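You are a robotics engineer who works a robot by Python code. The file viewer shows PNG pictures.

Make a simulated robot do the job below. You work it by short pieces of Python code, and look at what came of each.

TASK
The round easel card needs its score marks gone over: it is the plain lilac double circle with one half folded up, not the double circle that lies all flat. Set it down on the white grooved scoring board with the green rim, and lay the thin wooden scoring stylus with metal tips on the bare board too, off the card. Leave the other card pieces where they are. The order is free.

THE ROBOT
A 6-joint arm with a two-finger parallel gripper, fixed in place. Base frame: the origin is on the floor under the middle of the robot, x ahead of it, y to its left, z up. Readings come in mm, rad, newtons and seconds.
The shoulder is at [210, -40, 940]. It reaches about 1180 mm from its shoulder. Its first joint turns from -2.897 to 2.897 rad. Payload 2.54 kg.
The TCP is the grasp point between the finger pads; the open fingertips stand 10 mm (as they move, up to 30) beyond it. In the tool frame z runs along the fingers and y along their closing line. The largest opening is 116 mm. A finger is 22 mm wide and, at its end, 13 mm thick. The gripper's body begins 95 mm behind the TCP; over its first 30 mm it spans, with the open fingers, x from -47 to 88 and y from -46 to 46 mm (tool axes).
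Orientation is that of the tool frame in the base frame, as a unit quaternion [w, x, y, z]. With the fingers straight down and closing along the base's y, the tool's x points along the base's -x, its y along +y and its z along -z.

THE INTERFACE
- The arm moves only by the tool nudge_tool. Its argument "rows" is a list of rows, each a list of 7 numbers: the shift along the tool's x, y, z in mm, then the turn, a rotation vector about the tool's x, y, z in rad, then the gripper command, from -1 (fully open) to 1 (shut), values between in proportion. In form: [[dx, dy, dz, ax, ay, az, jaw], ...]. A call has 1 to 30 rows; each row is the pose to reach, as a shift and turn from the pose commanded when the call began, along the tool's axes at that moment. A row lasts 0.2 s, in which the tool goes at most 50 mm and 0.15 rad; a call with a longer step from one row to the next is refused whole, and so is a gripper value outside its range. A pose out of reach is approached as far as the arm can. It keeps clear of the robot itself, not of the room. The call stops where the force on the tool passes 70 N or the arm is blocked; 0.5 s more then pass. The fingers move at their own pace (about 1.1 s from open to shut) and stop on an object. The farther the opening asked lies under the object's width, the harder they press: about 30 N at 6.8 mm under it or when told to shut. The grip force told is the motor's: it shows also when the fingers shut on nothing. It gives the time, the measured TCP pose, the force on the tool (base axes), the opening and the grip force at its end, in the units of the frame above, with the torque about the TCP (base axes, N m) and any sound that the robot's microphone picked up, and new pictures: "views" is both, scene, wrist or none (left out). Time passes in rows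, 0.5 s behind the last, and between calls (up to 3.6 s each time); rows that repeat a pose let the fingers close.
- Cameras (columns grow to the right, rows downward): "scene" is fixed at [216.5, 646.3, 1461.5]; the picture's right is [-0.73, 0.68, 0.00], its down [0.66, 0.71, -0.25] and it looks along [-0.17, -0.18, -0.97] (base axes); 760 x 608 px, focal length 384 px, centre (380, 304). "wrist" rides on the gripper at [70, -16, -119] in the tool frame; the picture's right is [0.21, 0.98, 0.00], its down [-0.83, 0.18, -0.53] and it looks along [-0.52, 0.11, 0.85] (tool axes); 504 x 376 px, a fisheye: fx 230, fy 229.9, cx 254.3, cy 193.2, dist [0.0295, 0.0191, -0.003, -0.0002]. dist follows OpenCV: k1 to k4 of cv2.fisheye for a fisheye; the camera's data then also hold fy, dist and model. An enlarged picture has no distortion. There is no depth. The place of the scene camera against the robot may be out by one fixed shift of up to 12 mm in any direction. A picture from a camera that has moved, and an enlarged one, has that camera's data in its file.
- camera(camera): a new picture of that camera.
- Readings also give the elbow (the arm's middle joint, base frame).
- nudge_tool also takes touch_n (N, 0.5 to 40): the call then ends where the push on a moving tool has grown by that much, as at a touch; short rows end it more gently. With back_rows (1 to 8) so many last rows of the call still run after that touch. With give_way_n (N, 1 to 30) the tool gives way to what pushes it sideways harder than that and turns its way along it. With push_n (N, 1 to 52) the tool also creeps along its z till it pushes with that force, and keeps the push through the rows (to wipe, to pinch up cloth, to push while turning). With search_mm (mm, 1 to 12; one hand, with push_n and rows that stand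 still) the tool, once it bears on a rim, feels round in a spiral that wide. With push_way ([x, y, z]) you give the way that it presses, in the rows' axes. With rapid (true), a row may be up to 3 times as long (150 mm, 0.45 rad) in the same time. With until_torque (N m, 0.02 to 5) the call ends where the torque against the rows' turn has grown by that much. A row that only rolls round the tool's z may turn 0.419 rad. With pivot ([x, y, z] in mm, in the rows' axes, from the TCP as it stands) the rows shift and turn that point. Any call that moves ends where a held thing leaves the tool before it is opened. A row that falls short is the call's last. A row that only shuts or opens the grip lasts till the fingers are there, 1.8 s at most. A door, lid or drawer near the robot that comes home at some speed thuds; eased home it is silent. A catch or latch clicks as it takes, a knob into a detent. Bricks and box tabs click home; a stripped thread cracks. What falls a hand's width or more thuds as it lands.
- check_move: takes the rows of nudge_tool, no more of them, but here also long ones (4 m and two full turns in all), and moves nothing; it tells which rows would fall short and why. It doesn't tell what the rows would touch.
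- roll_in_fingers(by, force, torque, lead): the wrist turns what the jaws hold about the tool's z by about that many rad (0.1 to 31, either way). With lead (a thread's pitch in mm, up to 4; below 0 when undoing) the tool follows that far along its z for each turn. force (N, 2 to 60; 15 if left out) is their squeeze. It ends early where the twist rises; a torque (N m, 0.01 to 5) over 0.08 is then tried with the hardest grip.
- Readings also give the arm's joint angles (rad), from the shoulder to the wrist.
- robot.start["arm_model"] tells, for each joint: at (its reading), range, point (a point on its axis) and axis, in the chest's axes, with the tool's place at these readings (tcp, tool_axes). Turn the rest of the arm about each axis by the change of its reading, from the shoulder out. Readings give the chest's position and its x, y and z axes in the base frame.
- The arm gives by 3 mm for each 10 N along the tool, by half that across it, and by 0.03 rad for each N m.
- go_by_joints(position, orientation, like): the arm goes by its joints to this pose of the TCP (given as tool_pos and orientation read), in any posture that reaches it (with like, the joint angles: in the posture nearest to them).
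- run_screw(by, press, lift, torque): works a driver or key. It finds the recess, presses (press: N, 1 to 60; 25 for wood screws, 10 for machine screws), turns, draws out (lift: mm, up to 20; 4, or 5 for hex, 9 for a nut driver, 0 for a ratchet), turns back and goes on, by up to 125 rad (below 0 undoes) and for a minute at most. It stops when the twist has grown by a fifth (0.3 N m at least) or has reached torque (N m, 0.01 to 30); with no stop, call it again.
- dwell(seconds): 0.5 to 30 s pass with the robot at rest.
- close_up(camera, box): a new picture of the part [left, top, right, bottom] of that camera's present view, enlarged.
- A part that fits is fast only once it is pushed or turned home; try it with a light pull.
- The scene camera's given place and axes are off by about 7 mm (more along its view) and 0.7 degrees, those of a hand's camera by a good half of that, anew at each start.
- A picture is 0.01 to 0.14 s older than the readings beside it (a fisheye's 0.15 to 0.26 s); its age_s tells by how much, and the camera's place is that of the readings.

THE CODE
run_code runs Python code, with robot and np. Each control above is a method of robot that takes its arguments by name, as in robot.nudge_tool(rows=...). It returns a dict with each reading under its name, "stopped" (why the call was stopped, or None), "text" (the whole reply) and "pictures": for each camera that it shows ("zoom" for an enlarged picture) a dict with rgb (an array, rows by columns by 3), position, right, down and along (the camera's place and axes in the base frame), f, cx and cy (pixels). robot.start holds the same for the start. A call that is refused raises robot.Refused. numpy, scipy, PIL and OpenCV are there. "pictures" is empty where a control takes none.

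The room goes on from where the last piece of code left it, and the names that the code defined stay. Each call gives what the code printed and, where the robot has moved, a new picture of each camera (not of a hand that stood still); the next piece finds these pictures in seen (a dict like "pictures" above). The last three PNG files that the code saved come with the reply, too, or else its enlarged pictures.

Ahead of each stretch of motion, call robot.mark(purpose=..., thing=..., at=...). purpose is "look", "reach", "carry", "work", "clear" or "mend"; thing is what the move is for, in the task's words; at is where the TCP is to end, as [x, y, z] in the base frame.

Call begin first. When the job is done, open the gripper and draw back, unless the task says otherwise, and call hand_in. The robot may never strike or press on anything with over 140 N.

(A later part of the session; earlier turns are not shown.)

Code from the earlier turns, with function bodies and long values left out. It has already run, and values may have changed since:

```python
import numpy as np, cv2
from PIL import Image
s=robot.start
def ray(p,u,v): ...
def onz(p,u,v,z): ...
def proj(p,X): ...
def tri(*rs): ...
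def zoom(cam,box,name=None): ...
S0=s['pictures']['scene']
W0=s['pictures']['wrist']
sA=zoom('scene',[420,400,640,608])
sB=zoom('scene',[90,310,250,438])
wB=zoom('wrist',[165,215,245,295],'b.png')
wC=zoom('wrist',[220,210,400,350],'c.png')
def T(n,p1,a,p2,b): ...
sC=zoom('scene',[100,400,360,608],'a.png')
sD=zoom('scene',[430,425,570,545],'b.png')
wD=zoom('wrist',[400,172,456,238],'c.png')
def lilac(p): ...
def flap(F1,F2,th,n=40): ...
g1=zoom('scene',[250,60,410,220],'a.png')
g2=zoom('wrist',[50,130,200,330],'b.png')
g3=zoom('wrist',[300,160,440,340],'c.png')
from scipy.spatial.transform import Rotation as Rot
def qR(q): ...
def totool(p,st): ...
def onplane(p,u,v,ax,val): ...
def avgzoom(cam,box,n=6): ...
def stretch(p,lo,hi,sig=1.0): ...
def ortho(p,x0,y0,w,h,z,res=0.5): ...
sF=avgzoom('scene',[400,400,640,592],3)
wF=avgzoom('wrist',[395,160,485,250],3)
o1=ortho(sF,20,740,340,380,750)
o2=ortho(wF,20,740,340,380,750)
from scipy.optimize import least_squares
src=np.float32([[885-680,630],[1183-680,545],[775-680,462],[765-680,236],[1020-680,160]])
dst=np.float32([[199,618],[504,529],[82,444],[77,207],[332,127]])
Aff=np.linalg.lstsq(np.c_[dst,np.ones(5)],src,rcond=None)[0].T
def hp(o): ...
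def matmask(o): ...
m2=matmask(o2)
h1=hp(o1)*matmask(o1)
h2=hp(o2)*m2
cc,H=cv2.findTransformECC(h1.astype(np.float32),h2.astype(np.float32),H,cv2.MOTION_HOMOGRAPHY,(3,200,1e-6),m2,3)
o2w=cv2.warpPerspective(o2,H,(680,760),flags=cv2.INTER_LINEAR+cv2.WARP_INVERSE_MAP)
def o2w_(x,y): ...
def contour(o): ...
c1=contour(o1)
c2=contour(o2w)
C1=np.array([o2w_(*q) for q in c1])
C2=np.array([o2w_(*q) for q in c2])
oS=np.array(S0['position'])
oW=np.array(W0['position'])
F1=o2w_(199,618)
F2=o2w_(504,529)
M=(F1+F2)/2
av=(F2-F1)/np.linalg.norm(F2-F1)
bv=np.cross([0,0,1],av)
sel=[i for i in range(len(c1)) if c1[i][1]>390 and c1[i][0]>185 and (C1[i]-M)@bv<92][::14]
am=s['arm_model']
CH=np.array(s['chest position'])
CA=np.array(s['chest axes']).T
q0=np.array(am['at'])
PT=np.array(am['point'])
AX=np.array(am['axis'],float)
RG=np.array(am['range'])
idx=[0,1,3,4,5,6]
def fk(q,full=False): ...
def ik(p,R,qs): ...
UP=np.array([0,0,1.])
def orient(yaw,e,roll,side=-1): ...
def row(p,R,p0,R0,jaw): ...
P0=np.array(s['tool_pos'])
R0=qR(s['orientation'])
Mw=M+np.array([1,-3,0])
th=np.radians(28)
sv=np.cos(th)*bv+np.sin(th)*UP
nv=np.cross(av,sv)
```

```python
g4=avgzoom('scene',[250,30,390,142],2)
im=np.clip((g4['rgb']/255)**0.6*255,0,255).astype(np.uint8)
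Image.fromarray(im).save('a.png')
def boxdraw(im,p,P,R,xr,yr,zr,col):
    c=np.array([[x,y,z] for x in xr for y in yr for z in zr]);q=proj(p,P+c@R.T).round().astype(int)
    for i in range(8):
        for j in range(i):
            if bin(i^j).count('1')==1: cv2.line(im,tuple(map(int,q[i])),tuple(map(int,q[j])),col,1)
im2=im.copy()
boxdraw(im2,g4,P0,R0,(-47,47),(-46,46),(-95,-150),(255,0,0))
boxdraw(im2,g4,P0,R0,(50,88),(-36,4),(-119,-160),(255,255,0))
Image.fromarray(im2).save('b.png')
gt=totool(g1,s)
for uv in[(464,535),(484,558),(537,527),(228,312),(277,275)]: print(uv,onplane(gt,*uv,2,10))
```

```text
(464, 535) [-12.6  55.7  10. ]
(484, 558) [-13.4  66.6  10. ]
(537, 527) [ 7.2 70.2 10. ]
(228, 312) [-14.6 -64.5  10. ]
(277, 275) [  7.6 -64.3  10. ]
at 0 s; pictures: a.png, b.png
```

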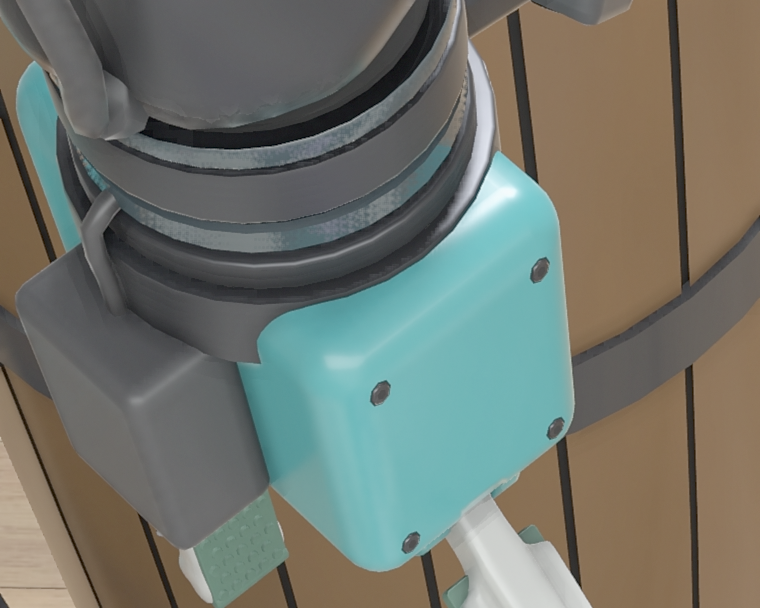

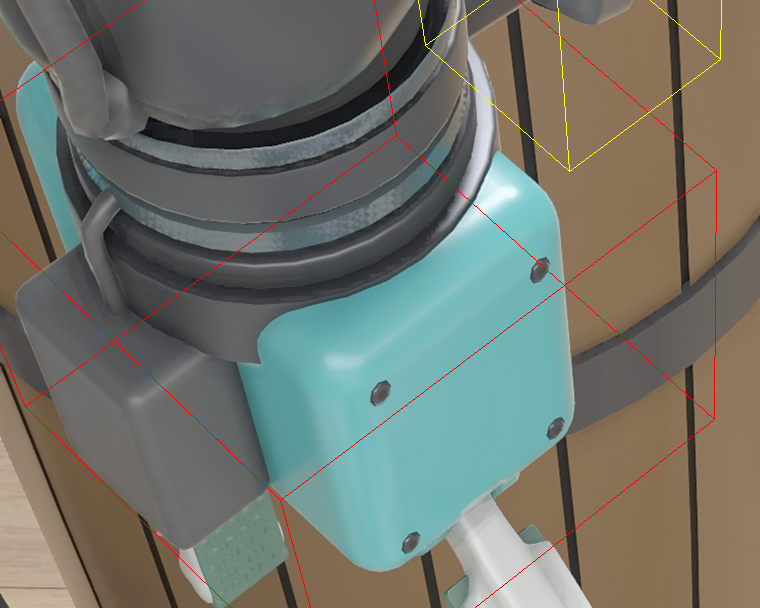

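```python
from scipy.spatial.transform import Slerp
from scipy.interpolate import CubicSpline, PchipInterpolator
ST=s
def cur(): return np.array(ST['tool_pos'],float),qR(ST['orientation'])
def resample(Ps,Rs,Js,vmax=40,wmax=.125,nmin=3,ease=True):
    Ps=np.array(Ps);Rs=Rot.from_matrix(np.array(Rs))
    d=np.maximum(np.linalg.norm(np.diff(Ps,axis=0),axis=1)/vmax,(Rs[:-1].inv()*Rs[1:]).magnitude()/wmax)+1e-6
    S=np.r_[0,np.cumsum(d)];L=S[-1]
    n=max(nmin,int(np.ceil(L))+(2 if ease else 0))
    v=np.ones(n)
    if ease:
        for k,f in enumerate((.35,.7)): v[k]=min(v[k],f);v[-1-k]=min(v[-1-k],f)
    t=np.minimum(np.cumsum(v)/v.sum()*L,L)
    sl=Slerp(S,Rs)
    return [(np.array([np.interp(x,S,Ps[:,k]) for k in range(3)]),sl(x).as_matrix(),float(np.interp(x,S,Js))) for x in t]
def torows(poses,base=None):
    p0,r0=base or cur(); return [[float(x) for x in row(p,R,p0,r0,j)] for p,R,j in poses]
def jaw(g): return 1-2*g/116
def hand_pts(gap):
    pts={}
    pts['tip']=[[x,sy*(gap/2+t),30] for x in(-11,11) for sy in(-1,1) for t in(0,12)]
    pts['knuck']=[[x,sy*(gap/2+25),-45] for x in(-15,15) for sy in(-1,1)]
    pts['body']=[[x,y,z] for x in(-27,27) for y in(-46,46) for z in(-95,-150)]
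    pts['box']=[[-47,y,z] for y in(-18,18) for z in(-100,-150)]
    pts['cam']=[[88,y,z] for y in(-40,8) for z in(-105,-150)]
    return {k:np.array(v,float) for k,v in pts.items()}
def clear(p,R,gap): return {k:round(float((p+v@R.T)[:,2].min()),1) for k,v in hand_pts(gap).items()}
Rg=orient(14,18,25);tipg=Mw-30*av+66*sv;Pg=tipg-29*Rg[:,2]+np.array([0,0,1.5])
print(Pg,clear(Pg,Rg,28),np.degrees(np.arccos(abs(Rg[:,1]@nv))))
hdir=np.array([np.cos(np.radians(14)),np.sin(np.radians(14)),0])
Ph=Pg-75*hdir+np.array([0,-8,60])
for p in(Pg,Ph,Pg-45*hdir): print(robot.check_move(rows=[row(p,Rg,P0,R0,.5)])['text'][:200],ik(p,Rg,[-1.9,1.2,0,.6,-1.3,1.5,.7]))
qh,_=ik(Ph,Rg,[-1.9,1.2,0,.6,-1.3,1.5,.7])
ts=np.linspace(0,1,40);sl=Slerp([0,1],Rot.from_matrix([R0,Rg]))
Ps=[P0+(Ph-P0)*np.array([t,1-(1-t)**1.25,t**1.5]) for t in ts];Rs=[sl(t).as_matrix() for t in ts];Js=[-1+(jaw(28)+1)*min(1,t*1.3) for t in ts]
poses=resample(Ps,Rs,Js);rows1=torows(poses);print(len(rows1))
q=q0
for p,R,j in poses:
    q,e=ik(p,R,q);print(p,np.round(q,2).tolist(),round(e,1))
print(robot.check_move(rows=rows1)['text'])
```

```text
[124.9 871.1 791.4] {'tip': 755.3, 'knuck': 765.7, 'body': 770.3, 'box': 825.7, 'cam': 781.6} 15.31019764525189
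every row is in reach (array([-1.9,  1.4,  0. ,  0.5, -1.2,  1.6,  0.6]), np.float64(3.614938933281836))
every row is in reach (array([-2. ,  1.3,  0. ,  0.5, -1.2,  1.7,  0.5]), np.float64(4.256678548088867))
every row is in reach (array([-2. ,  1.4,  0. ,  0.5, -1.2,  1.7,  0.6]), np.float64(8.115810630462578))
17
[  59.3  398.4 1032.4] [-1.91, -0.02, 0.0, 1.8, -0.02, 1.59, 1.89] 0.0
[  59.   424.7 1029.7] [-1.92, 0.06, 0.0, 1.73, -0.07, 1.62, 1.84] 0.0
[  58.5  461.7 1024. ] [-1.93, 0.17, 0.0, 1.62, -0.14, 1.67, 1.76] 0.0
[  58.   498.1 1016.6] [-1.94, 0.27, 0.0, 1.52, -0.21, 1.72, 1.68] 0.0
[  57.5  533.7 1007.8] [-1.95, 0.38, 0.0, 1.42, -0.29, 1.76, 1.6] 0.0
[ 57.  568.5 998. ] [-1.96, 0.48, 0.0, 1.31, -0.37, 1.81, 1.51] 0.0
[ 56.5 602.4 987. ] [-1.96, 0.58, 0.0, 1.21, -0.46, 1.84, 1.42] 0.0
[ 56.  635.5 975.1] [-1.97, 0.68, 0.0, 1.11, -0.54, 1.87, 1.32] 0.0
[ 55.6 667.5 962.4] [-1.98, 0.77, 0.0, 1.01, -0.64, 1.89, 1.22] 0.0
[ 55.1 698.4 948.8] [-1.98, 0.87, 0.0, 0.91, -0.73, 1.9, 1.11] 0.0
[ 54.6 728.  934.5] [-1.99, 0.96, 0.0, 0.81, -0.82, 1.91, 1.0] 0.0
[ 54.1 756.2 919.4] [-1.99, 1.05, 0.0, 0.71, -0.92, 1.9, 0.89] 0.0
[ 53.6 782.7 903.6] [-2.0, 1.14, 0.0, 0.62, -1.01, 1.88, 0.78] 0.0
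[ 53.1 807.  887.1] [-2.0, 1.22, 0.0, 0.53, -1.09, 1.85, 0.68] 0.0
[ 52.6 828.5 870.1] [-2.0, 1.28, 0.0, 0.49, -1.17, 1.8, 0.59] 2.2
[ 52.3 840.7 857.7] [-2.0, 1.31, 0.0, 0.49, -1.22, 1.75, 0.55] 4.5
[ 52.1 845.  851.4] [-2.01, 1.32, 0.0, 0.49, -1.25, 1.73, 0.53] 4.3
every row is in reach
at 0 s; pictures: scene, wrist
```

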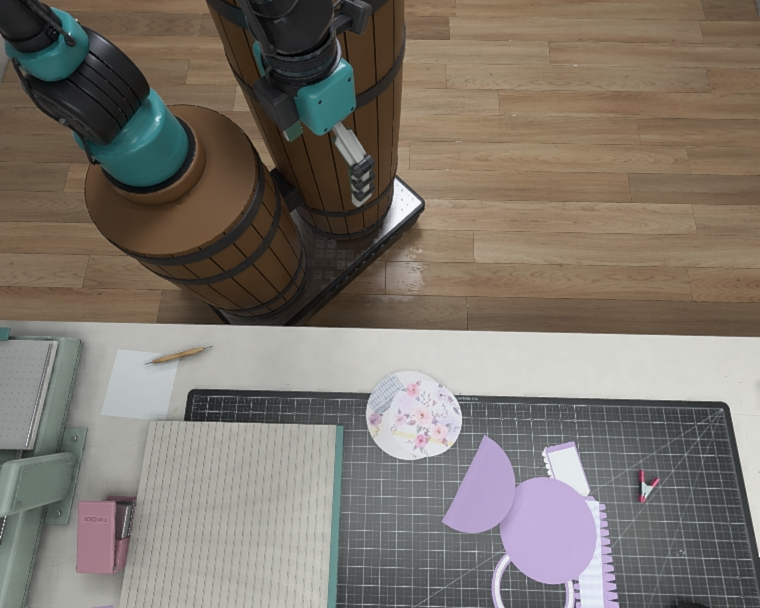

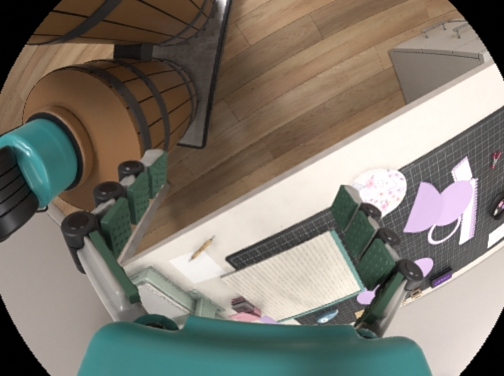

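```python
Rg=orient(18,18,26);Pg=tipg-29*Rg[:,2]+np.array([0,0,1.5])
hdir=np.array([np.cos(np.radians(18)),np.sin(np.radians(18)),0])
Ph=Pg-70*hdir+np.array([0,-3,55])
for p in(Pg,Ph,Pg-45*hdir): q,e=ik(p,Rg,[-1.9,1.2,0,.6,-1.3,1.5,.7]);print(p,np.round(q,2).tolist(),e)
sl=Slerp([0,1],Rot.from_matrix([R0,Rg]))
Ps=[P0+(Ph-P0)*np.array([t,1-(1-t)**1.15,t**1.5]) for t in ts];Rs=[sl(t).as_matrix() for t in ts]
poses=resample(Ps,Rs,Js);rows1=torows(poses)
c=robot.check_move(rows=rows1)['text'];print(c)
def go(poses,base=None,**kw):
    global ST,CMD
    r=robot.nudge_tool(rows=torows(poses,base),**kw);ST=r;print(r['text'])
    p,R=cur();print('err',p-poses[-1][0],np.degrees(Rot.from_matrix(R@poses[-1][1].T).as_rotvec()));CMD=poses[-1][:2];return r
if 'every row' in c:
    robot.mark(purpose='reach',thing='round easel card',at=[float(x) for x in Pg])
    r1=go(poses,views='both')
```

```text
[125.4 869.3 791.4] [-1.92, 1.33, 0.0, 0.59, -1.25, 1.56, 0.61] 1.317919856134224e-13
[ 58.8 844.6 846.4] [-2.0, 1.27, 0.0, 0.6, -1.25, 1.65, 0.58] 2.280017998485163e-13
[ 82.6 855.4 791.4] [-1.97, 1.34, 0.0, 0.57, -1.25, 1.61, 0.62] 3.8743979629041994e-13
every row is in reach
time: 3.9
tool_pos: [57.4, 844.4, 845.7]
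orientation: [0.542, -0.53, 0.61, -0.23]
ft_force: [0.3, -0.3, 0.6]
torque: [-0.01, -0.03, -0.01]
finger_gap: 28.0
gripper_force: 0.1
joint angles: [-2.002, 1.274, 0.0, 1.95, -1.257, 1.682, 0.494]
elbow: [31.4, 346.2, 1068.4]
joints allow a turn about the tool's z of: [2.443, -3.491]
chest position: [209.7, 2.8, 939.7]
chest axes: [[1.0, 0.0, -0.0001], [0.0, 1.0, -0.0024], [0.0001, 0.0024, 1.0]]
err [-1.4 -0.2 -0.7] [ 0.1 -0.1 -0. ]
at 4 s; pictures: scene, wrist
```

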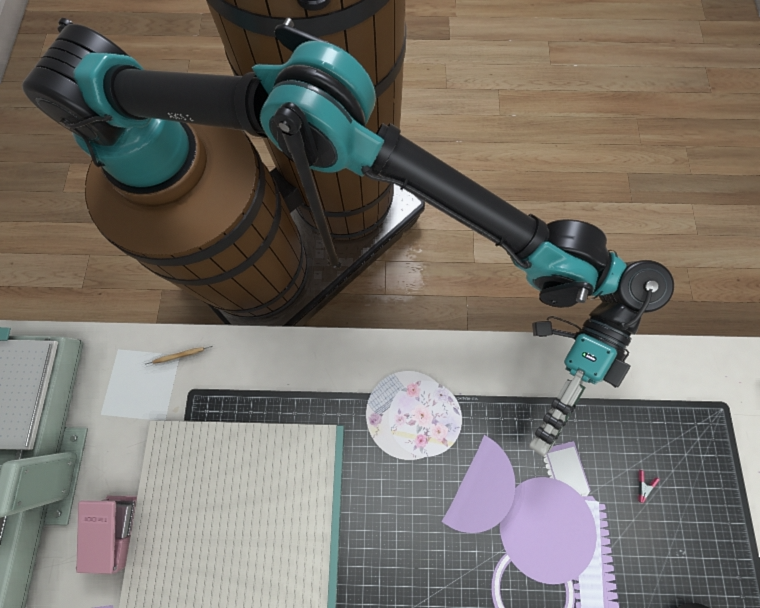

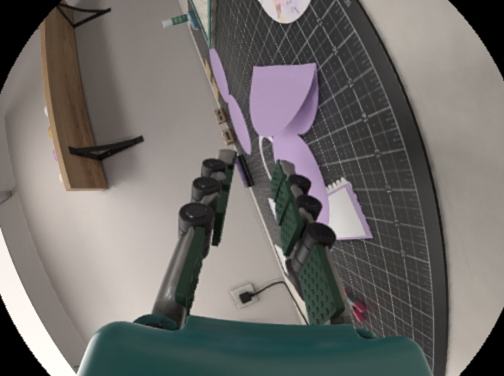

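```python
W1=r1['pictures']['wrist'];S1=r1['pictures']['scene']
w1a=avgzoom('wrist',[235,50,345,160],2);Image.fromarray(cv2.resize(w1a['rgb'].astype(np.uint8),None,fx=2,fy=2,interpolation=cv2.INTER_CUBIC)).save('a.png')
w1b=avgzoom('wrist',[180,125,340,285],2);Image.fromarray(cv2.resize(np.clip((w1b['rgb']/255)**.7*255,0,255).astype(np.uint8),None,fx=2,fy=2,interpolation=cv2.INTER_CUBIC)).save('b.png')
s1a=avgzoom('scene',[490,340,650,468],2);Image.fromarray(s1a['rgb'].astype(np.uint8)).save('c.png')
print({a:b for a,b in w1a.items() if a!='rgb'})
```

```text
{'position': array([-33.1, 742.2, 865.3]), 'right': array([-0.4,  0.1, -0.9]), 'down': array([-0.7,  0.6,  0.4]), 'along': array([ 0.6,  0.8, -0.1]), 'f': 841.6, 'cx': 93.4, 'cy': 626.5, 'age_s': 0.151}
at 4 s; pictures: a.png, b.png, c.png
```

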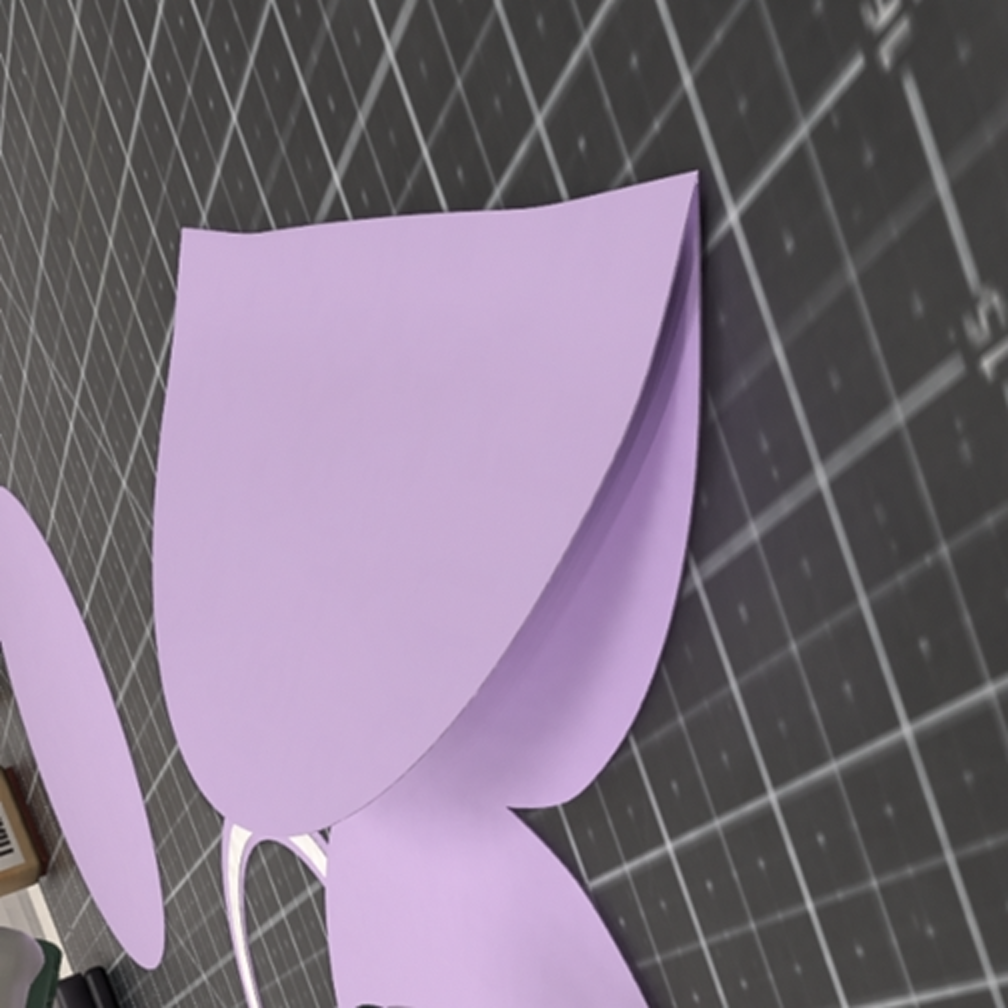

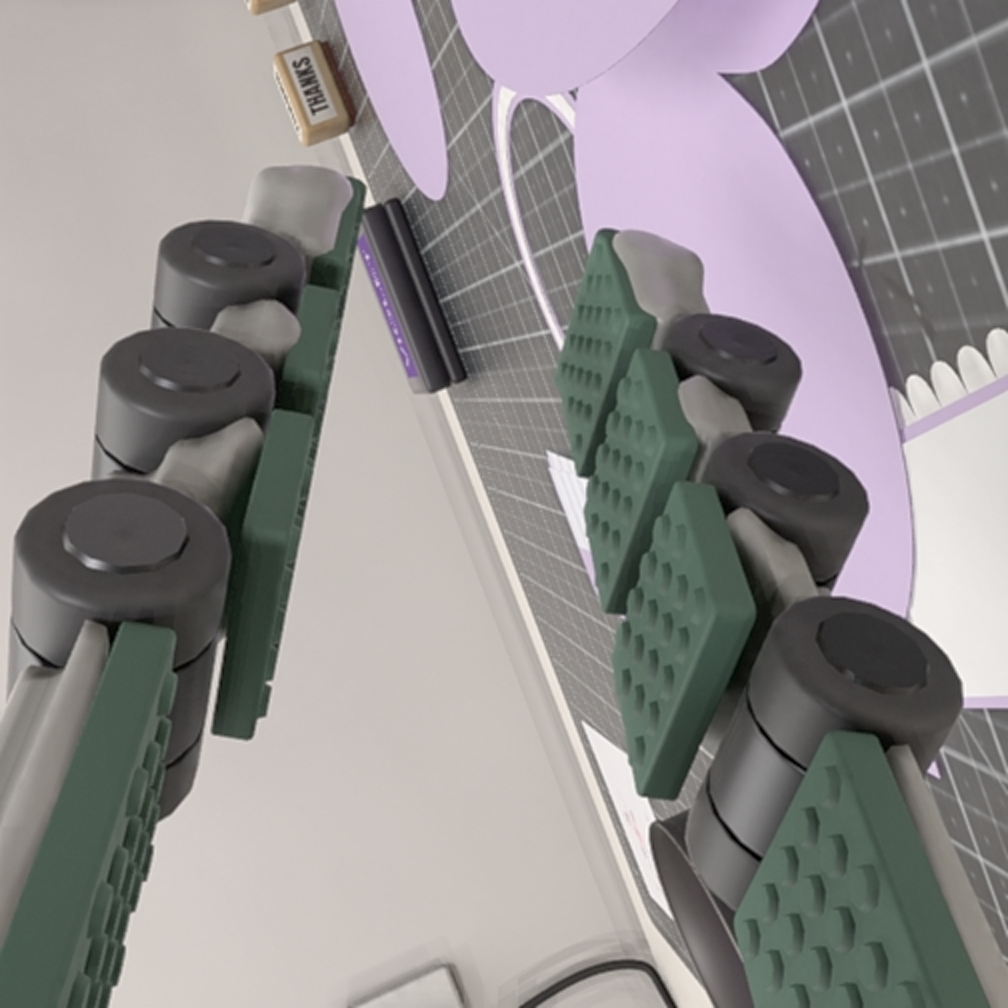

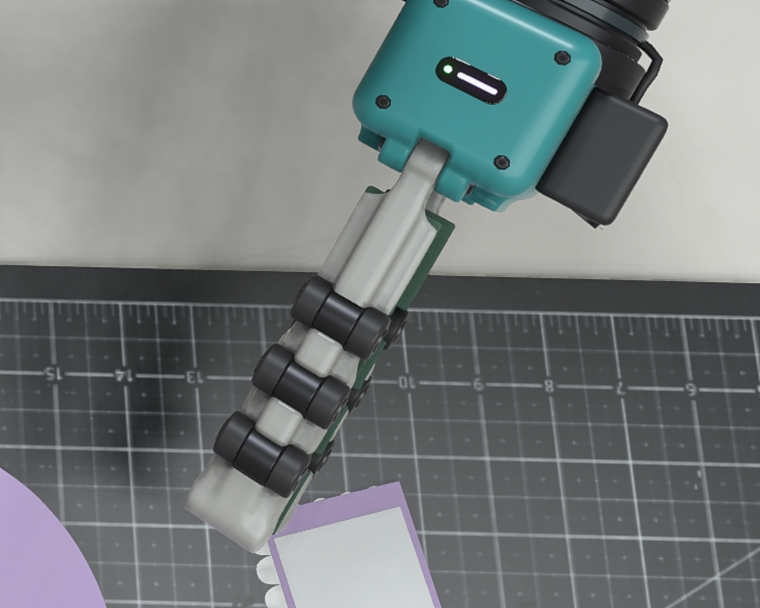

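```python
w1c=avgzoom('wrist',[290,40,440,190],2);w1d=avgzoom('wrist',[300,150,440,290],2);w1e=avgzoom('wrist',[215,0,345,130],2)
sG=avgzoom('scene',[440,385,600,513],2)
X0,Y0,WW,HH=-20,700,360,300
oa=ortho(sF,X0,Y0,WW,HH,750);ob=ortho(w1c,X0,Y0,WW,HH,750);oc=ortho(w1e,X0,Y0,WW,HH,750);od=ortho(wF,X0,Y0,WW,HH,750)
Image.fromarray(np.vstack([np.hstack([oa,ob]),np.hstack([oc,od])])).save('a.png')
print(T('F1',w1a,(349,85.5),sD,(301,50)),T('F1',w1a,(349,85.5),wD,(158,108)))
print(T('F2',w1a,(91,114),sD,(85,489)),T('F2',w1a,(91,114),wD,(29,398)))
b=totool(w1b,r1)
for uv in[(600,230),(556,372),(630,312),(580,470)]: print('R',uv,onplane(b,uv[0]/2,uv[1]/2,1,14))
a=totool(s1a,r1)
for uv in[(187,507),(257,553)]: print('S',uv,onplane(a,*uv,1,-22))
```

```text
F1 [121.5 805.6 762. ] [2.6 2.6]
F1 [120.7 800.6 758.7] [4. 4.]
[121.5 805.6 762. ] [120.7 800.6 758.7]
F2 [271.4 849.2 763.8] [2.6 2.6]
F2 [266.1 841.9 761.5] [4.6 4.6]
[271.4 849.2 763.8] [266.1 841.9 761.5]
R (600, 230) [12.1 14.  22.8]
R (556, 372) [-7.9 14.  24. ]
R (630, 312) [14.8 14.  -2.6]
R (580, 470) [-4.2 14.  -2.8]
S (187, 507) [  2.7 -22.   33.4]
S (257, 553) [-20.2 -22.   33.1]
at 4 s; pictures: a.png
```

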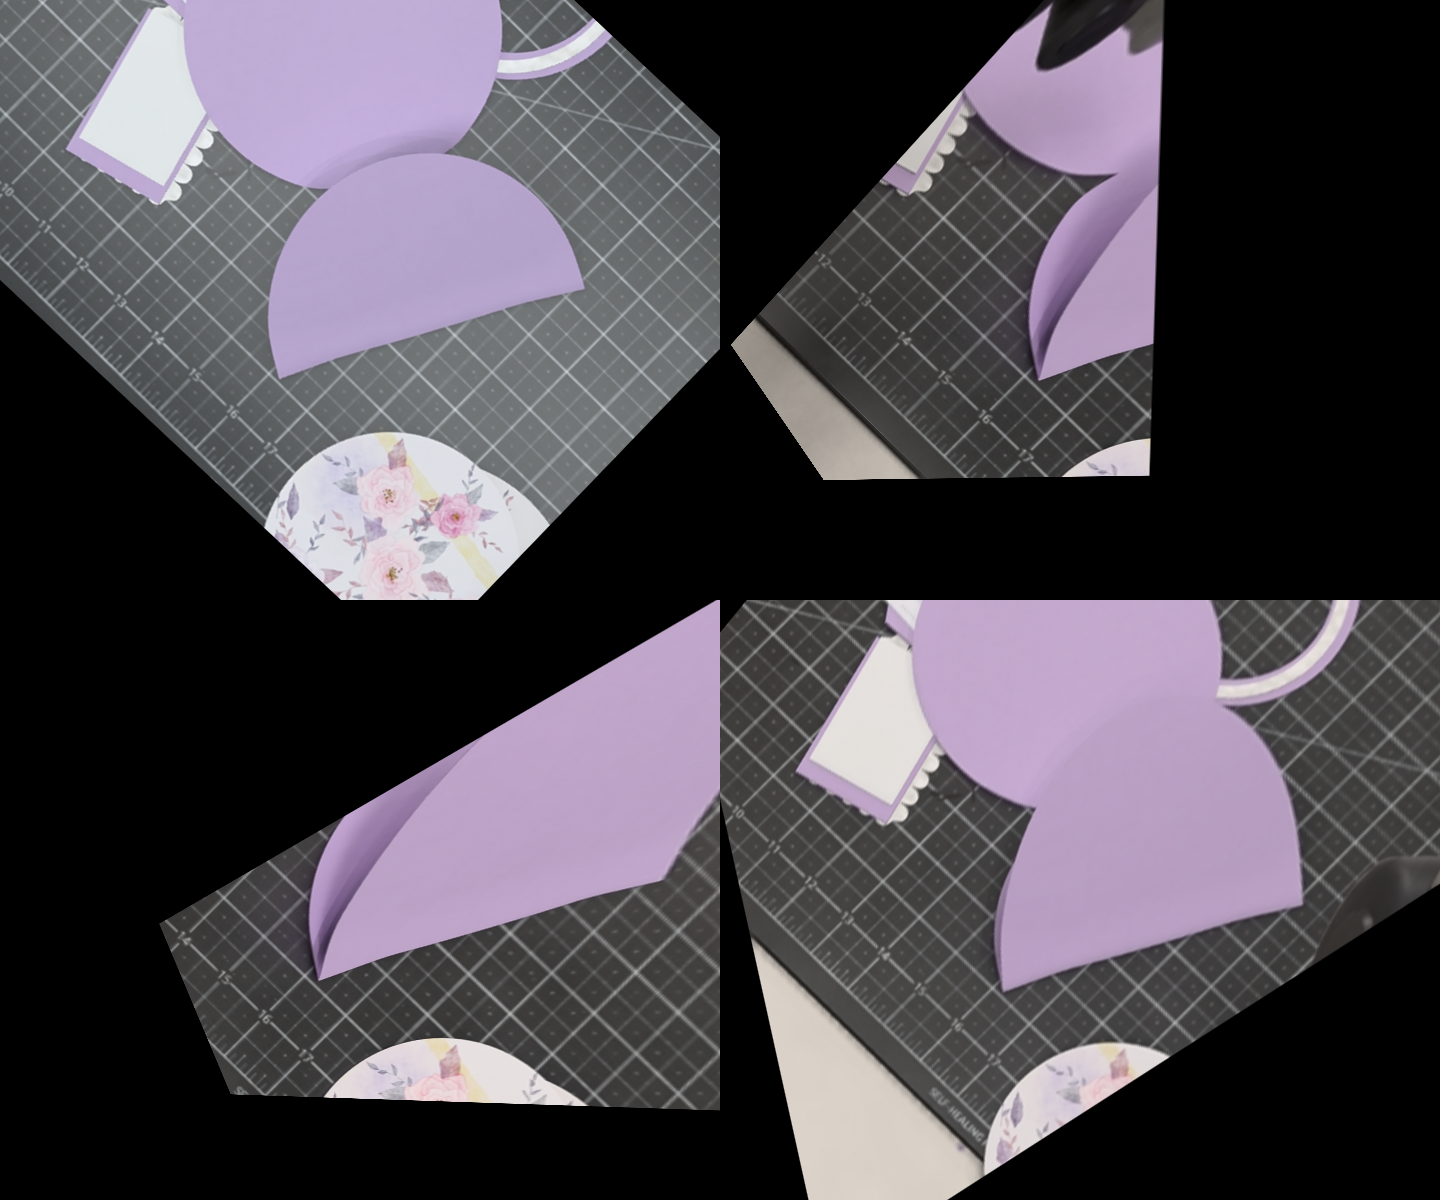

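```python
# views: (kind, state, [zoom pictures])
sH=avgzoom('scene',[330,385,490,513],2);sI=avgzoom('scene',[330,480,490,608],2);sJ=avgzoom('scene',[600,400,760,528],2)
VIEWS=[('scene',s,[sF,sH,sI,sJ,sB,sC]),('wrist',s,[wF,wB,wC]),('wrist',r1,[w1c,w1d,w1e])]
def corr(p,kind,st,x):
    q=dict(p)
    if kind=='scene': dR=Rot.from_rotvec(x[3:6]).as_matrix();dt=x[0:3]
    else:
        Rt=qR(st['orientation']);dR=Rt@Rot.from_rotvec(x[9:12]).as_matrix()@Rt.T;dt=Rt@x[6:9]
    q['position']=np.array(p['position'])+dt
    for k in('right','down','along'): q[k]=dR@np.array(p[k])
    return q
def gridpt(x,i,j):
    c,sn=np.cos(x[15]),np.sin(x[15]);i=np.asarray(i,float);j=np.asarray(j,float)
    return np.stack([x[12]+x[16]*i*c-x[17]*j*sn,x[13]+x[16]*i*sn+x[17]*j*c,x[14]+0*i],-1)
def patch(p,x,i,j,half=.42,n=43):
    u=np.linspace(-half,half,n);U,V=np.meshgrid(u,u)
    q=proj(p,gridpt(x,i+U.ravel(),j+V.ravel())).reshape(n,n,2).astype(np.float32)-.5
    h,w=p['rgb'].shape[:2]
    if q.min()<1 or q[...,0].max()>w-2 or q[...,1].max()>h-2: return None,u
    if (gridpt(x,i,j)-p['position'])@p['along']<20: return None,u
    return cv2.remap(p['rgb'].astype(np.float32),q[...,0],q[...,1],cv2.INTER_LINEAR),u
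def detect(p,x,i,j,lim=.2):
    im,u=patch(p,x,i,j)
    if im is None: return None
    g=im.mean(2)
    if np.percentile(g,80)>150 or np.abs(im[...,2]-im[...,1]).max()>22 or np.percentile(g,5)<35: return None
    out=[]
    for ax in(0,1):
        pr=np.median(g,axis=ax);pr=pr-np.median(pr);pr[np.abs(u)>lim]=0;k=pr.argmax()
        if pr[k]<14: return None
        w=np.clip(pr-.4*pr[k],0,None);w[np.abs(u-u[k])>.1]=0;out.append((w*u).sum()/w.sum())
    return proj(p,gridpt(x,i+out[0],j+out[1]))[0]
# label 15 and 11 crossings in the scene zoom
z0=758;A15=onz(sA,297,56,z0);A5=onz(sA,732,67,z0);d=(A15-A5)/10;print(A15,np.linalg.norm(d),np.degrees(np.arctan2(d[1],d[0])))
x=np.zeros(18);x[12:15]=A15;x[15]=np.arctan2(d[1],d[0]);x[16]=x[17]=np.linalg.norm(d)
man=[('scene',s,sA,(0,0),(297,56)),('scene',s,sA,(-10,0),(732,67)),('scene',s,sB,(20,0),(555,481)),('scene',s,sB,(18,0),(692,484)),
 ('wrist',s,wD,(0,0),(233,15)),('wrist',s,wD,(1,0),(160,47)),('wrist',s,wD,(2,0),(88,80)),('wrist',s,wB,(20,0),(461,293)),
 ('wrist',r1,w1a,(0,0),(496,165)),('wrist',r1,w1a,(1,0),(444,16))]
EXTRA=[]
sig=np.r_[[5,5,7],[.009]*3,[3]*3,[.006]*3]
def res(x,obs,w=1.):
    r=[x[:12]/sig]
    for kind,st,p,ij,uv in obs:
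        pc=corr(p,kind,st,x);o,dd=ray(pc,*uv);X=gridpt(x,*ij)-o;X/=np.linalg.norm(X)
        r.append(w*np.cross(X,dd)/.002)
    for f in EXTRA: r.append(f(x))
    return np.concatenate(r)
# corners of the fold as near-mat points
def foldres(x):
    r=[]
    for obs in([('scene',s,sD,(301,50)),('wrist',s,wD,(158,108)),('wrist',r1,w1a,(349,85.5))],[('scene',s,sD,(85,489)),('wrist',s,wD,(29,398)),('wrist',r1,w1a,(91,114))]):
        rs=[ray(corr(p,k,st,x),*uv) for k,st,p,uv in obs];X,_=tri(*rs)
        for o,dd in rs: r.append(np.cross((X-o)/np.linalg.norm(X-o),dd)/.002)
        r.append([(X[2]-x[14]-1)/1.5])
    return np.concatenate(r)
EXTRA=[foldres]
x=least_squares(res,x,args=(man,),x_scale='jac').x
np.set_printoptions(precision=3,suppress=True);print(x)
for it in range(2):
    obs=[]
    for kind,st,ps in VIEWS:
        seen_=set();n=0
        for p in ps:
            pc=corr(p,kind,st,x)
            for i in range(-14,22):
                for j in range(1,13):
                    if (i,j) in seen_ or (kind=='wrist' and np.linalg.norm(gridpt(x,i,j)-pc['position'])>(330 if st is r1 else 900)): continue
                    uv=detect(pc,x,i,j)
                    if uv is not None: obs.append((kind,st,p,(i,j),uv));seen_.add((i,j));n+=1
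        print(kind,n)
    r=least_squares(res,x,args=(obs,),x_scale='jac',loss='soft_l1');x=r.x
    print(x,np.sqrt(np.mean(r.fun**2)),np.sqrt(np.diag(np.linalg.inv(r.jac.T@r.jac))))
```

```text
[ 79.1 811.9 758. ] 26.025475584864623 -44.588068719980946
[  3.379  -1.307  14.638  -0.004  -0.005   0.002  -2.674   0.842   0.622
  -0.014   0.004   0.007  83.012 811.101 754.835  -0.778  26.699  26.025]
scene 119
wrist 54
wrist 29
[  2.786  -0.203   1.879  -0.003  -0.003   0.006   0.209  -0.727   0.873
  -0.014  -0.007   0.002  82.201 808.255 757.534  -0.771  26.067  26.048] 0.5920995001721358 [3.008 3.1   3.885 0.004 0.004 0.003 1.413 2.072 2.032 0.002 0.003 0.002
 1.23  2.252 1.983 0.003 0.128 0.141]
scene 116
wrist 55
wrist 29
[ -4.441   0.418 -13.04   -0.005  -0.001  -0.005   0.122  -0.341  -0.369
  -0.012   0.004   0.003  78.501 804.972 759.483  -0.783  25.428  25.428] 0.16065050343583112 [2.8   3.129 3.238 0.004 0.004 0.003 1.276 2.064 1.99  0.002 0.002 0.002
 1.02  2.091 1.946 0.003 0.073 0.09 ]
at 4 s; pictures: 075_zoom.png, 076_zoom.png, 077_zoom.png
```

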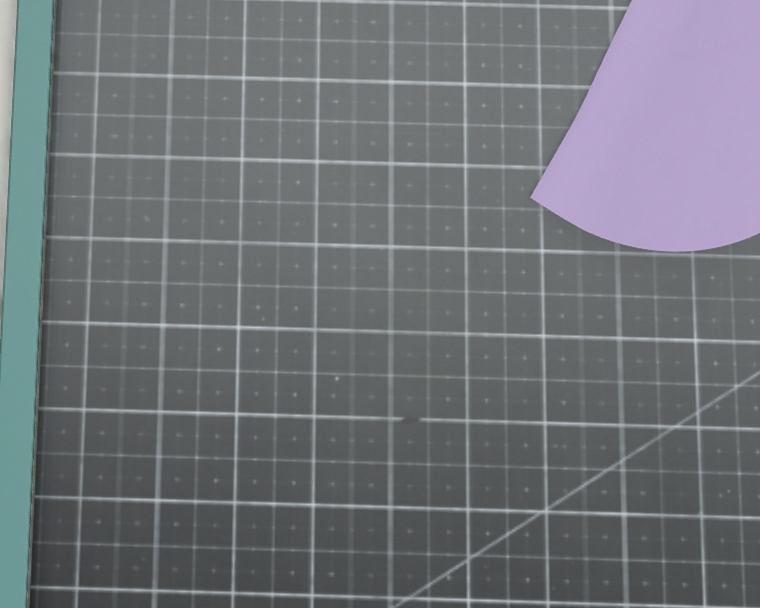

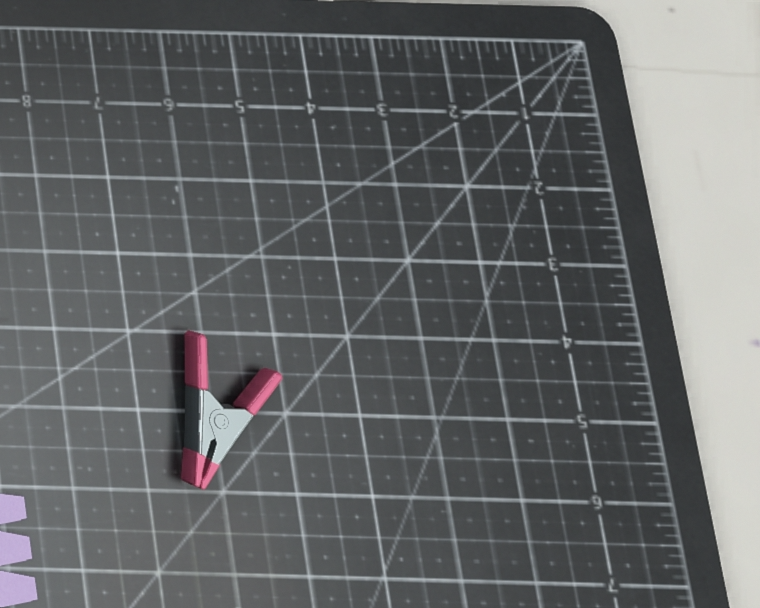

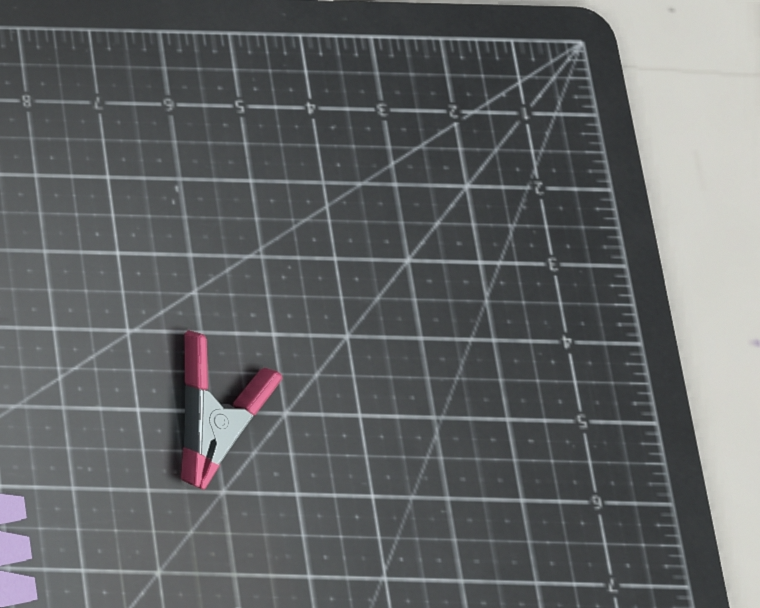

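```python
def pitch(x): return np.array([x[16]-25.4,x[17]-25.4])/.01
def fingres(x):
    a=totool(corr(g2,'wrist',s,x),s);b=totool(corr(g3,'wrist',s,x),s)
    L=[onplane(a,*uv,1,-58) for uv in[(408,70),(409,124),(381,100),(383,156),(326,157),(334,226),(274,207),(291,275)]]
    Rr=[onplane(b,*uv,1,58) for uv in[(120,65),(94,113),(152,115),(121,160),(207,180),(162,232),(260,245),(200,300)]]
    L=np.array(L);Rr=np.array(Rr)
    c=totool(corr(w1b,'wrist',r1,x),r1);Q=np.array([onplane(c,u/2,v/2,1,14) for u,v in[(600,230),(556,372),(630,312),(580,470)]])
    sc=totool(corr(s1a,'scene',s,x),r1);Sx=np.mean([onplane(sc,*uv,1,-22) for uv in[(187,507),(257,553)]],0)
    fingres.info=(L,Rr,Q,Sx)
    return np.array([L[:,0].mean()/1.,Rr[:,0].mean()/1.,(L[:,2].mean()-Rr[:,2].mean())/2.,Q[:,0].mean()/1.,Sx[0]/1.5,(Sx[2]-Q[:2,2].mean())/2.5])
EXTRA=[foldres,pitch,fingres]
r=least_squares(res,x,args=(obs,2.),x_scale='jac',loss='soft_l1');x=r.x
print(x,np.sqrt(np.mean(r.fun**2)),np.sqrt(np.diag(np.linalg.inv(r.jac.T@r.jac))));print(fingres(x));
np.set_printoptions(precision=1,suppress=True)
print(*fingres.info,sep='\n')
cS=corr(sD,'scene',s,x);cW=corr(w1a,'wrist',r1,x);ZM=x[14]
F1=T('F1',cW,(349,85.5),cS,(301,50));F2=T('F2',cW,(91,114),cS,(85,489));M=(F1+F2)/2;av=(F2-F1)*[1,1,0];av/=np.linalg.norm(av);bv=np.cross(UP,av);print(M,np.degrees(np.arctan2(av[1],av[0])))
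edgeS=np.array([(301,50),(330,69),(365,95),(400,131),(425,169),(443,210),(454,255),(458,305),(455,350),(444,395),(423,441),(395,480),(360,511),(320,533),(280,544),(240,547),(195,543),(150,529),(115,510),(85,489)],float)
cs=CubicSpline(np.arange(len(edgeS)),edgeS)(np.linspace(0,len(edgeS)-1,600))
edgeW=np.array([(680,245),(660,330),(632,415),(598,495),(560,570),(520,637),(478,694),(440,738),(400,776),(360,808),(325,826),(290,833),(255,830),(225,818),(195,780),(170,715),(156,630),(153,540),(161,430)])/2
EP=[]
for uv in edgeW:
    ro=ray(cW,*uv);cand=[tri(ro,ray(cS,*q)) for q in cs];e=np.array([c[1][0] for c in cand])
    js=[j for j in range(1,599) if e[j]<.6 and e[j]<=e[j-1] and e[j]<=e[j+1]]
    print(uv*2,[np.array([(cand[j][0]-M)@av,(cand[j][0]-M)@bv,cand[j][0][2]-ZM]) for j in js])
```

```text
[ -6.455  -2.053 -10.881  -0.005  -0.001  -0.006   0.876  -3.051  -3.02
  -0.013   0.005   0.003  77.162 802.403 762.239  -0.783  25.403  25.399] 0.33365914278738196 [1.505 1.885 1.019 0.003 0.002 0.001 0.524 0.487 0.637 0.001 0.001 0.001
 0.382 0.611 0.477 0.001 0.01  0.01 ]
[ 4.335  3.282 -0.391  1.628 -0.688  0.752]
[[ 13.5 -58.    4.8]
 [ -8.6 -58.    6.3]
 [ 13.6 -58.  -18.9]
 [ -6.1 -58.  -18.8]
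 [ 14.7 -58.  -50.1]
 [ -5.8 -58.  -50.4]
 [ 16.1 -58.  -68.2]
 [ -2.7 -58.  -67.8]]
[[ 12.7  58.    5.4]
 [ -8.2  58.    6.8]
 [ 11.8  58.  -21.1]
 [ -7.2  58.  -19.1]
 [ 14.   58.  -48.8]
 [ -6.2  58.  -47. ]
 [ 15.1  58.  -67.3]
 [ -5.7  58.  -65.6]]
[[ 10.9  14.   26.5]
 [-10.2  14.   28.1]
 [ 13.   14.    1.1]
 [ -7.3  14.    1.2]]
[ -1.  -22.   29.2]
F1 [118.  799.9 763.2] [0.1 0.1]
F2 [265.5 842.5 763.2] [0.1 0.1]
[191.8 821.2 763.2] 16.13112552900079
[680. 245.] [array([-76.3,   5.5,   3. ]), array([  93.3,   27.5, -103.9])]
[660. 330.] [array([-75.8,  12.4,   5.5]), array([ 92.9,  41.2, -98. ])]
[632. 415.] [array([-74.8,  19.3,   8.7]), array([ 89.4,  54.1, -88.2])]
[598. 495.] [array([-73. ,  26.2,  12.3]), array([ 82.5,  65.1, -75.2])]
[560. 570.] [array([-70.4,  33. ,  16. ]), array([ 72.7,  74. , -60. ])]
[520. 637.] [array([-66.7,  39.6,  19.8]), array([ 61.3,  80.4, -44.1])]
[478. 694.] [array([-62. ,  45.8,  23.5]), array([ 48.9,  83.9, -28.1])]
[440. 738.] [array([-57. ,  50.9,  26.7]), array([ 36.6,  85. , -14. ])]
[400. 776.] [array([-50.9,  56. ,  29.9]), array([23.9, 84.3, -0.2])]
[360. 808.] [array([-42.1,  61.6,  32.5]), array([ 9.6, 81.7, 13.3])]
[325. 826.] [array([-34.2,  65.3,  34.9]), array([-1.6, 78.2, 23.6])]
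[290. 833.] [array([-28.8,  66.7,  38.1]), array([-8.4, 74.7, 31.5])]
[255. 830.] [array([-30.3,  64.1,  43.3]), array([-6.3, 73.2, 36.1])]
[225. 818.] [array([-36.9,  58.7,  48.9]), array([ 1. , 72.6, 38.2])]
[195. 780.] [array([-48.3,  48.9,  54.7]), array([17.9, 71.2, 36.8])]
[170. 715.] [array([-57.8,  37.8,  58.3]), array([36. , 65.3, 33.6])]
[156. 630.] [array([-64.7,  26.9,  59.4]), array([52.1, 55.3, 28.2])]
[153. 540.] [array([-68.6,  17.7,  58.7]), array([63.2, 43.5, 22.1])]
[161. 430.] [array([-71.4,   8.2,  56.2]), array([72.4, 28.4, 13.6])]
at 4 s; pictures: none, as the robot has not moved
```

```python
Mz=np.array([M[0],M[1],762.])
def abh(a,b,h): return Mz+a*av+b*bv+h*UP
def toabh(P): P=np.array(P)-Mz;return np.stack([P@av,P@bv,P@UP],-1)
Rg=orient(17,18,27);TIP=28
Pg=abh(-26,57,31)-TIP*Rg[:,2]
Ppre=Pg-45*av+3*UP
print(Pg,Ppre,clear(Pg,Rg,28))
p0,r0=CMD
ts=np.linspace(0,1,20);sl=Slerp([0,1],Rot.from_matrix([r0,Rg]))
Ps=[p0+(Ppre-p0)*np.array([t**1.5,t**1.5,1-(1-t)**1.3]) for t in ts]
poses=resample(Ps,[sl(t).as_matrix() for t in ts],[jaw(28)]*20,vmax=16)
c=robot.check_move(rows=torows(poses,CMD))['text'];print(c,len(poses))
if 'every row' in c:
    r2=go(poses,base=CMD,views='both')
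    w2a=avgzoom('wrist',[215,80,365,230],2);Image.fromarray(cv2.resize(np.clip((w2a['rgb']/255)**.8*255,0,255).astype(np.uint8),None,fx=2,fy=2,interpolation=cv2.INTER_CUBIC)).save('a.png')
    s2a=avgzoom('scene',[450,390,610,518],2);Image.fromarray(s2a['rgb'].astype(np.uint8)).save('b.png')
```

```text
[125.5 860.9 801.7] [ 82.2 848.4 804.7] {'tip': 765.6, 'knuck': 776.0, 'body': 780.4, 'box': 837.6, 'cam': 789.3}
every row is in reach 6
time: 6.2
tool_pos: [80.5, 847.1, 807.2]
orientation: [0.541, -0.519, 0.621, -0.228]
ft_force: [-0.4, -0.8, -0.1]
torque: [0.03, -0.04, -0.03]
finger_gap: 28.0
gripper_force: 0.1
joint angles: [-1.977, 1.319, 0.0, 2.004, -1.255, 1.676, 0.51]
elbow: [35.7, 356.9, 1047.8]
joints allow a turn about the tool's z of: [2.443, -3.491]
chest position: [209.7, 2.7, 939.7]
chest axes: [[1.0, 0.0, -0.0001], [0.0, 1.0, -0.0023], [0.0001, 0.0023, 1.0]]
err [-1.7 -1.3  2.5] [ 0.2  0.2 -0. ]
at 6 s; pictures: scene, wrist, a.png, b.png
```

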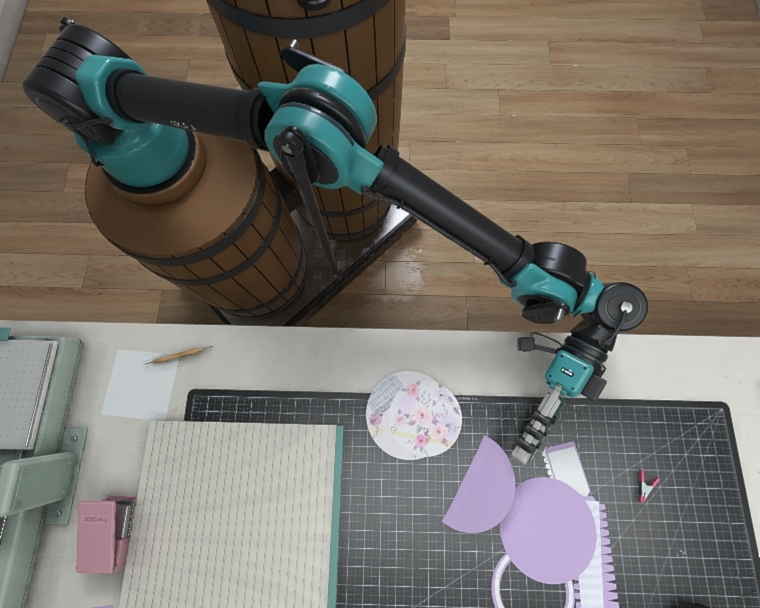

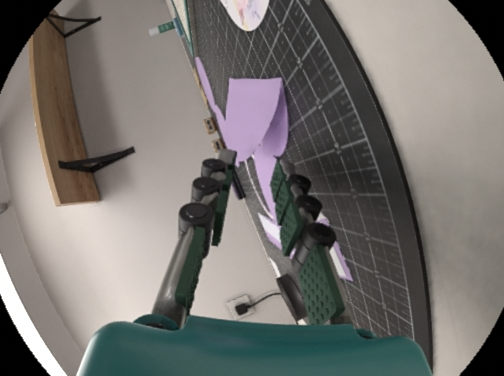

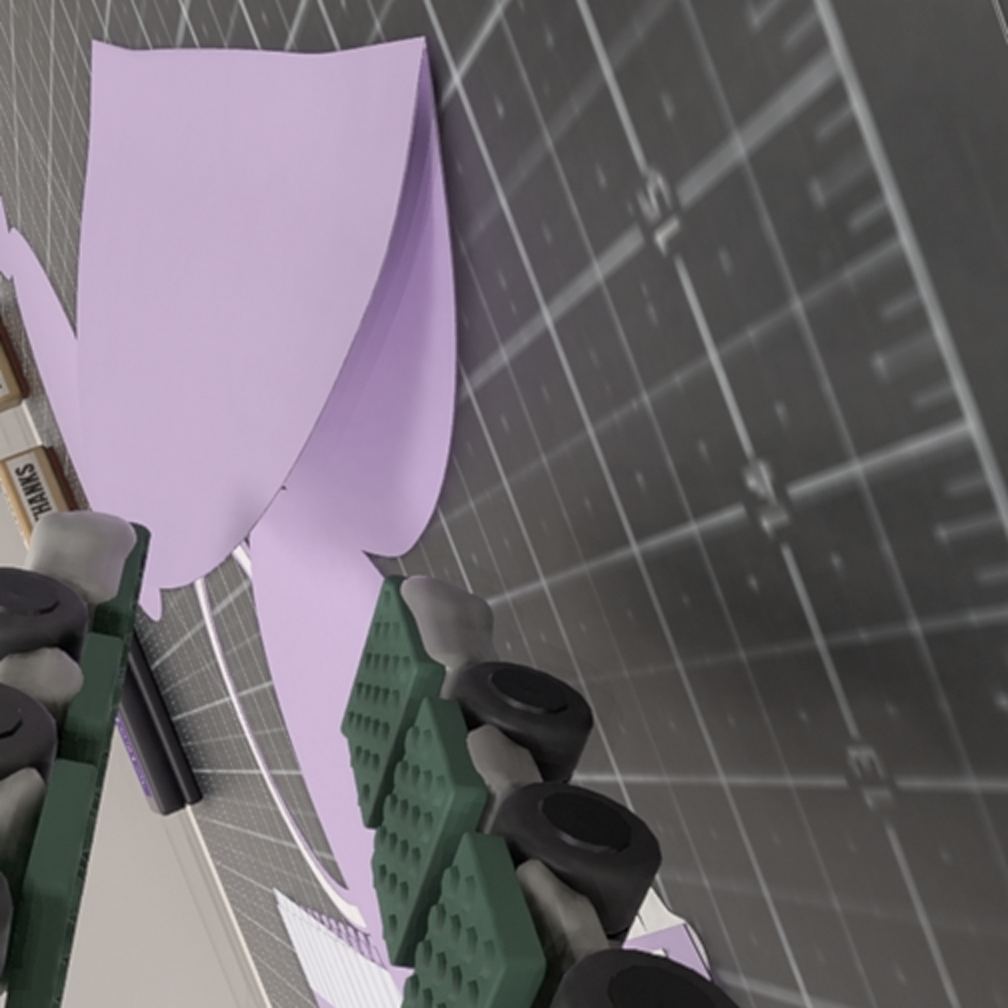

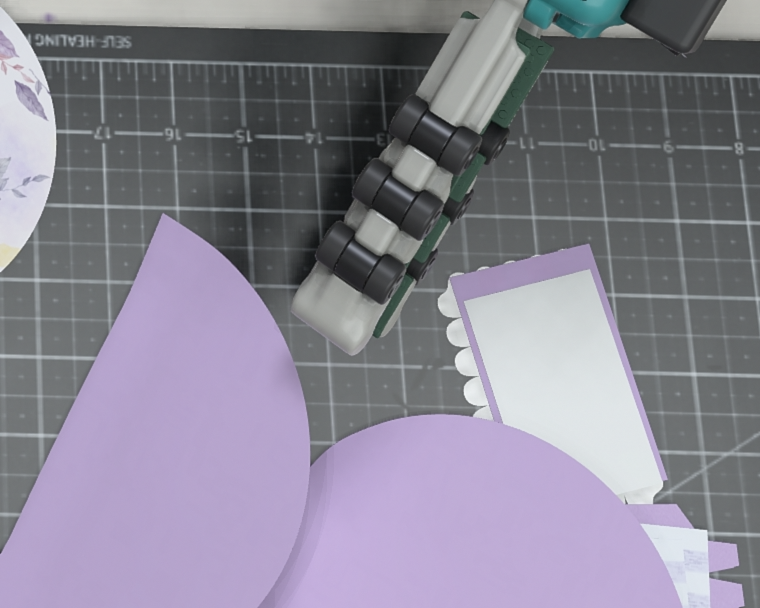

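```python
w2b=avgzoom('wrist',[285,20,425,160],2);w2c=avgzoom('wrist',[310,140,430,290],2)
n=0;obs2=[];sn=set()
for p in(w2a,w2b,w2c):
    pc=corr(p,'wrist',r2,x)
    for i in range(-8,8):
        for j in range(0,6):
            if (i,j) in sn or np.linalg.norm(gridpt(x,i,j)-pc['position'])>260: continue
            uv=detect(pc,x,i,j,lim=.25)
            if uv is not None: obs2.append(('wrist',r2,p,(i,j),uv));sn.add((i,j))
print(len(obs2))
def fingres2(x): return fingres(x)*[.3,.3,.5,1,1,1]
EXTRA=[foldres,pitch,fingres2]
r=least_squares(res,x,args=(obs+obs2,2.),x_scale='jac',loss='soft_l1');x2=r.x
with np.printoptions(precision=3): print(x2,np.sqrt(np.mean(r.fun**2)))
fingres(x2);print(fingres.info[2:])
p,R=cur();print('clear',clear(p,R,28))
for sy in(1,-1): print(toabh([p+R@[xx,sy*14,28] for xx in(10.5,-10.5)]))
pc=corr(w2a,'wrist',r2,x2);im=cv2.resize(w2a['rgb'].astype(np.uint8),None,fx=2,fy=2)
E=[(-76.3,5.5,3),(-74.8,19.3,8.7),(-70.4,33,16),(-62,45.8,23.5),(-57,50.9,26.7),(-50.9,56,29.9),(-42.1,61.6,32.5),(-34.2,65.3,34.9),(1,72.6,38.2),(36,65.3,33.6),(63.2,43.5,22.1)]
for q in proj(pc,np.array([abh(*e) for e in E])): cv2.circle(im,tuple((q*2).astype(int).tolist()),4,(255,0,0),-1)
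for sy in(1,-1):
    for q in proj(pc,np.array([p+R@[xx,sy*14,28] for xx in(10.5,-10.5)])): cv2.circle(im,tuple((q*2).astype(int).tolist()),4,(0,255,255),-1)
Image.fromarray(im).save('a.png')
```

```text
12
[ -7.96   -4.588 -10.916  -0.006  -0.002  -0.005   4.397  -2.942  -4.487
  -0.008   0.001   0.005  76.419 799.086 762.857  -0.782  25.359  25.398] 0.5401988534988056
(array([[12.4, 14. , 28.3],
       [-9.4, 14. , 30.2],
       [14.8, 14. ,  1.9],
       [-5.9, 14. ,  2.1]]), array([  1.6, -22. ,  27.6]))
clear {'tip': 771.1, 'knuck': 781.7, 'body': 786.1, 'box': 843.5, 'cam': 794.7}
[[-78.4  53.2  20.1]
 [-75.7  71.9  29.2]]
[[-70.4  40.5  43.8]
 [-67.8  59.2  52.9]]
at 6 s; pictures: a.png
```

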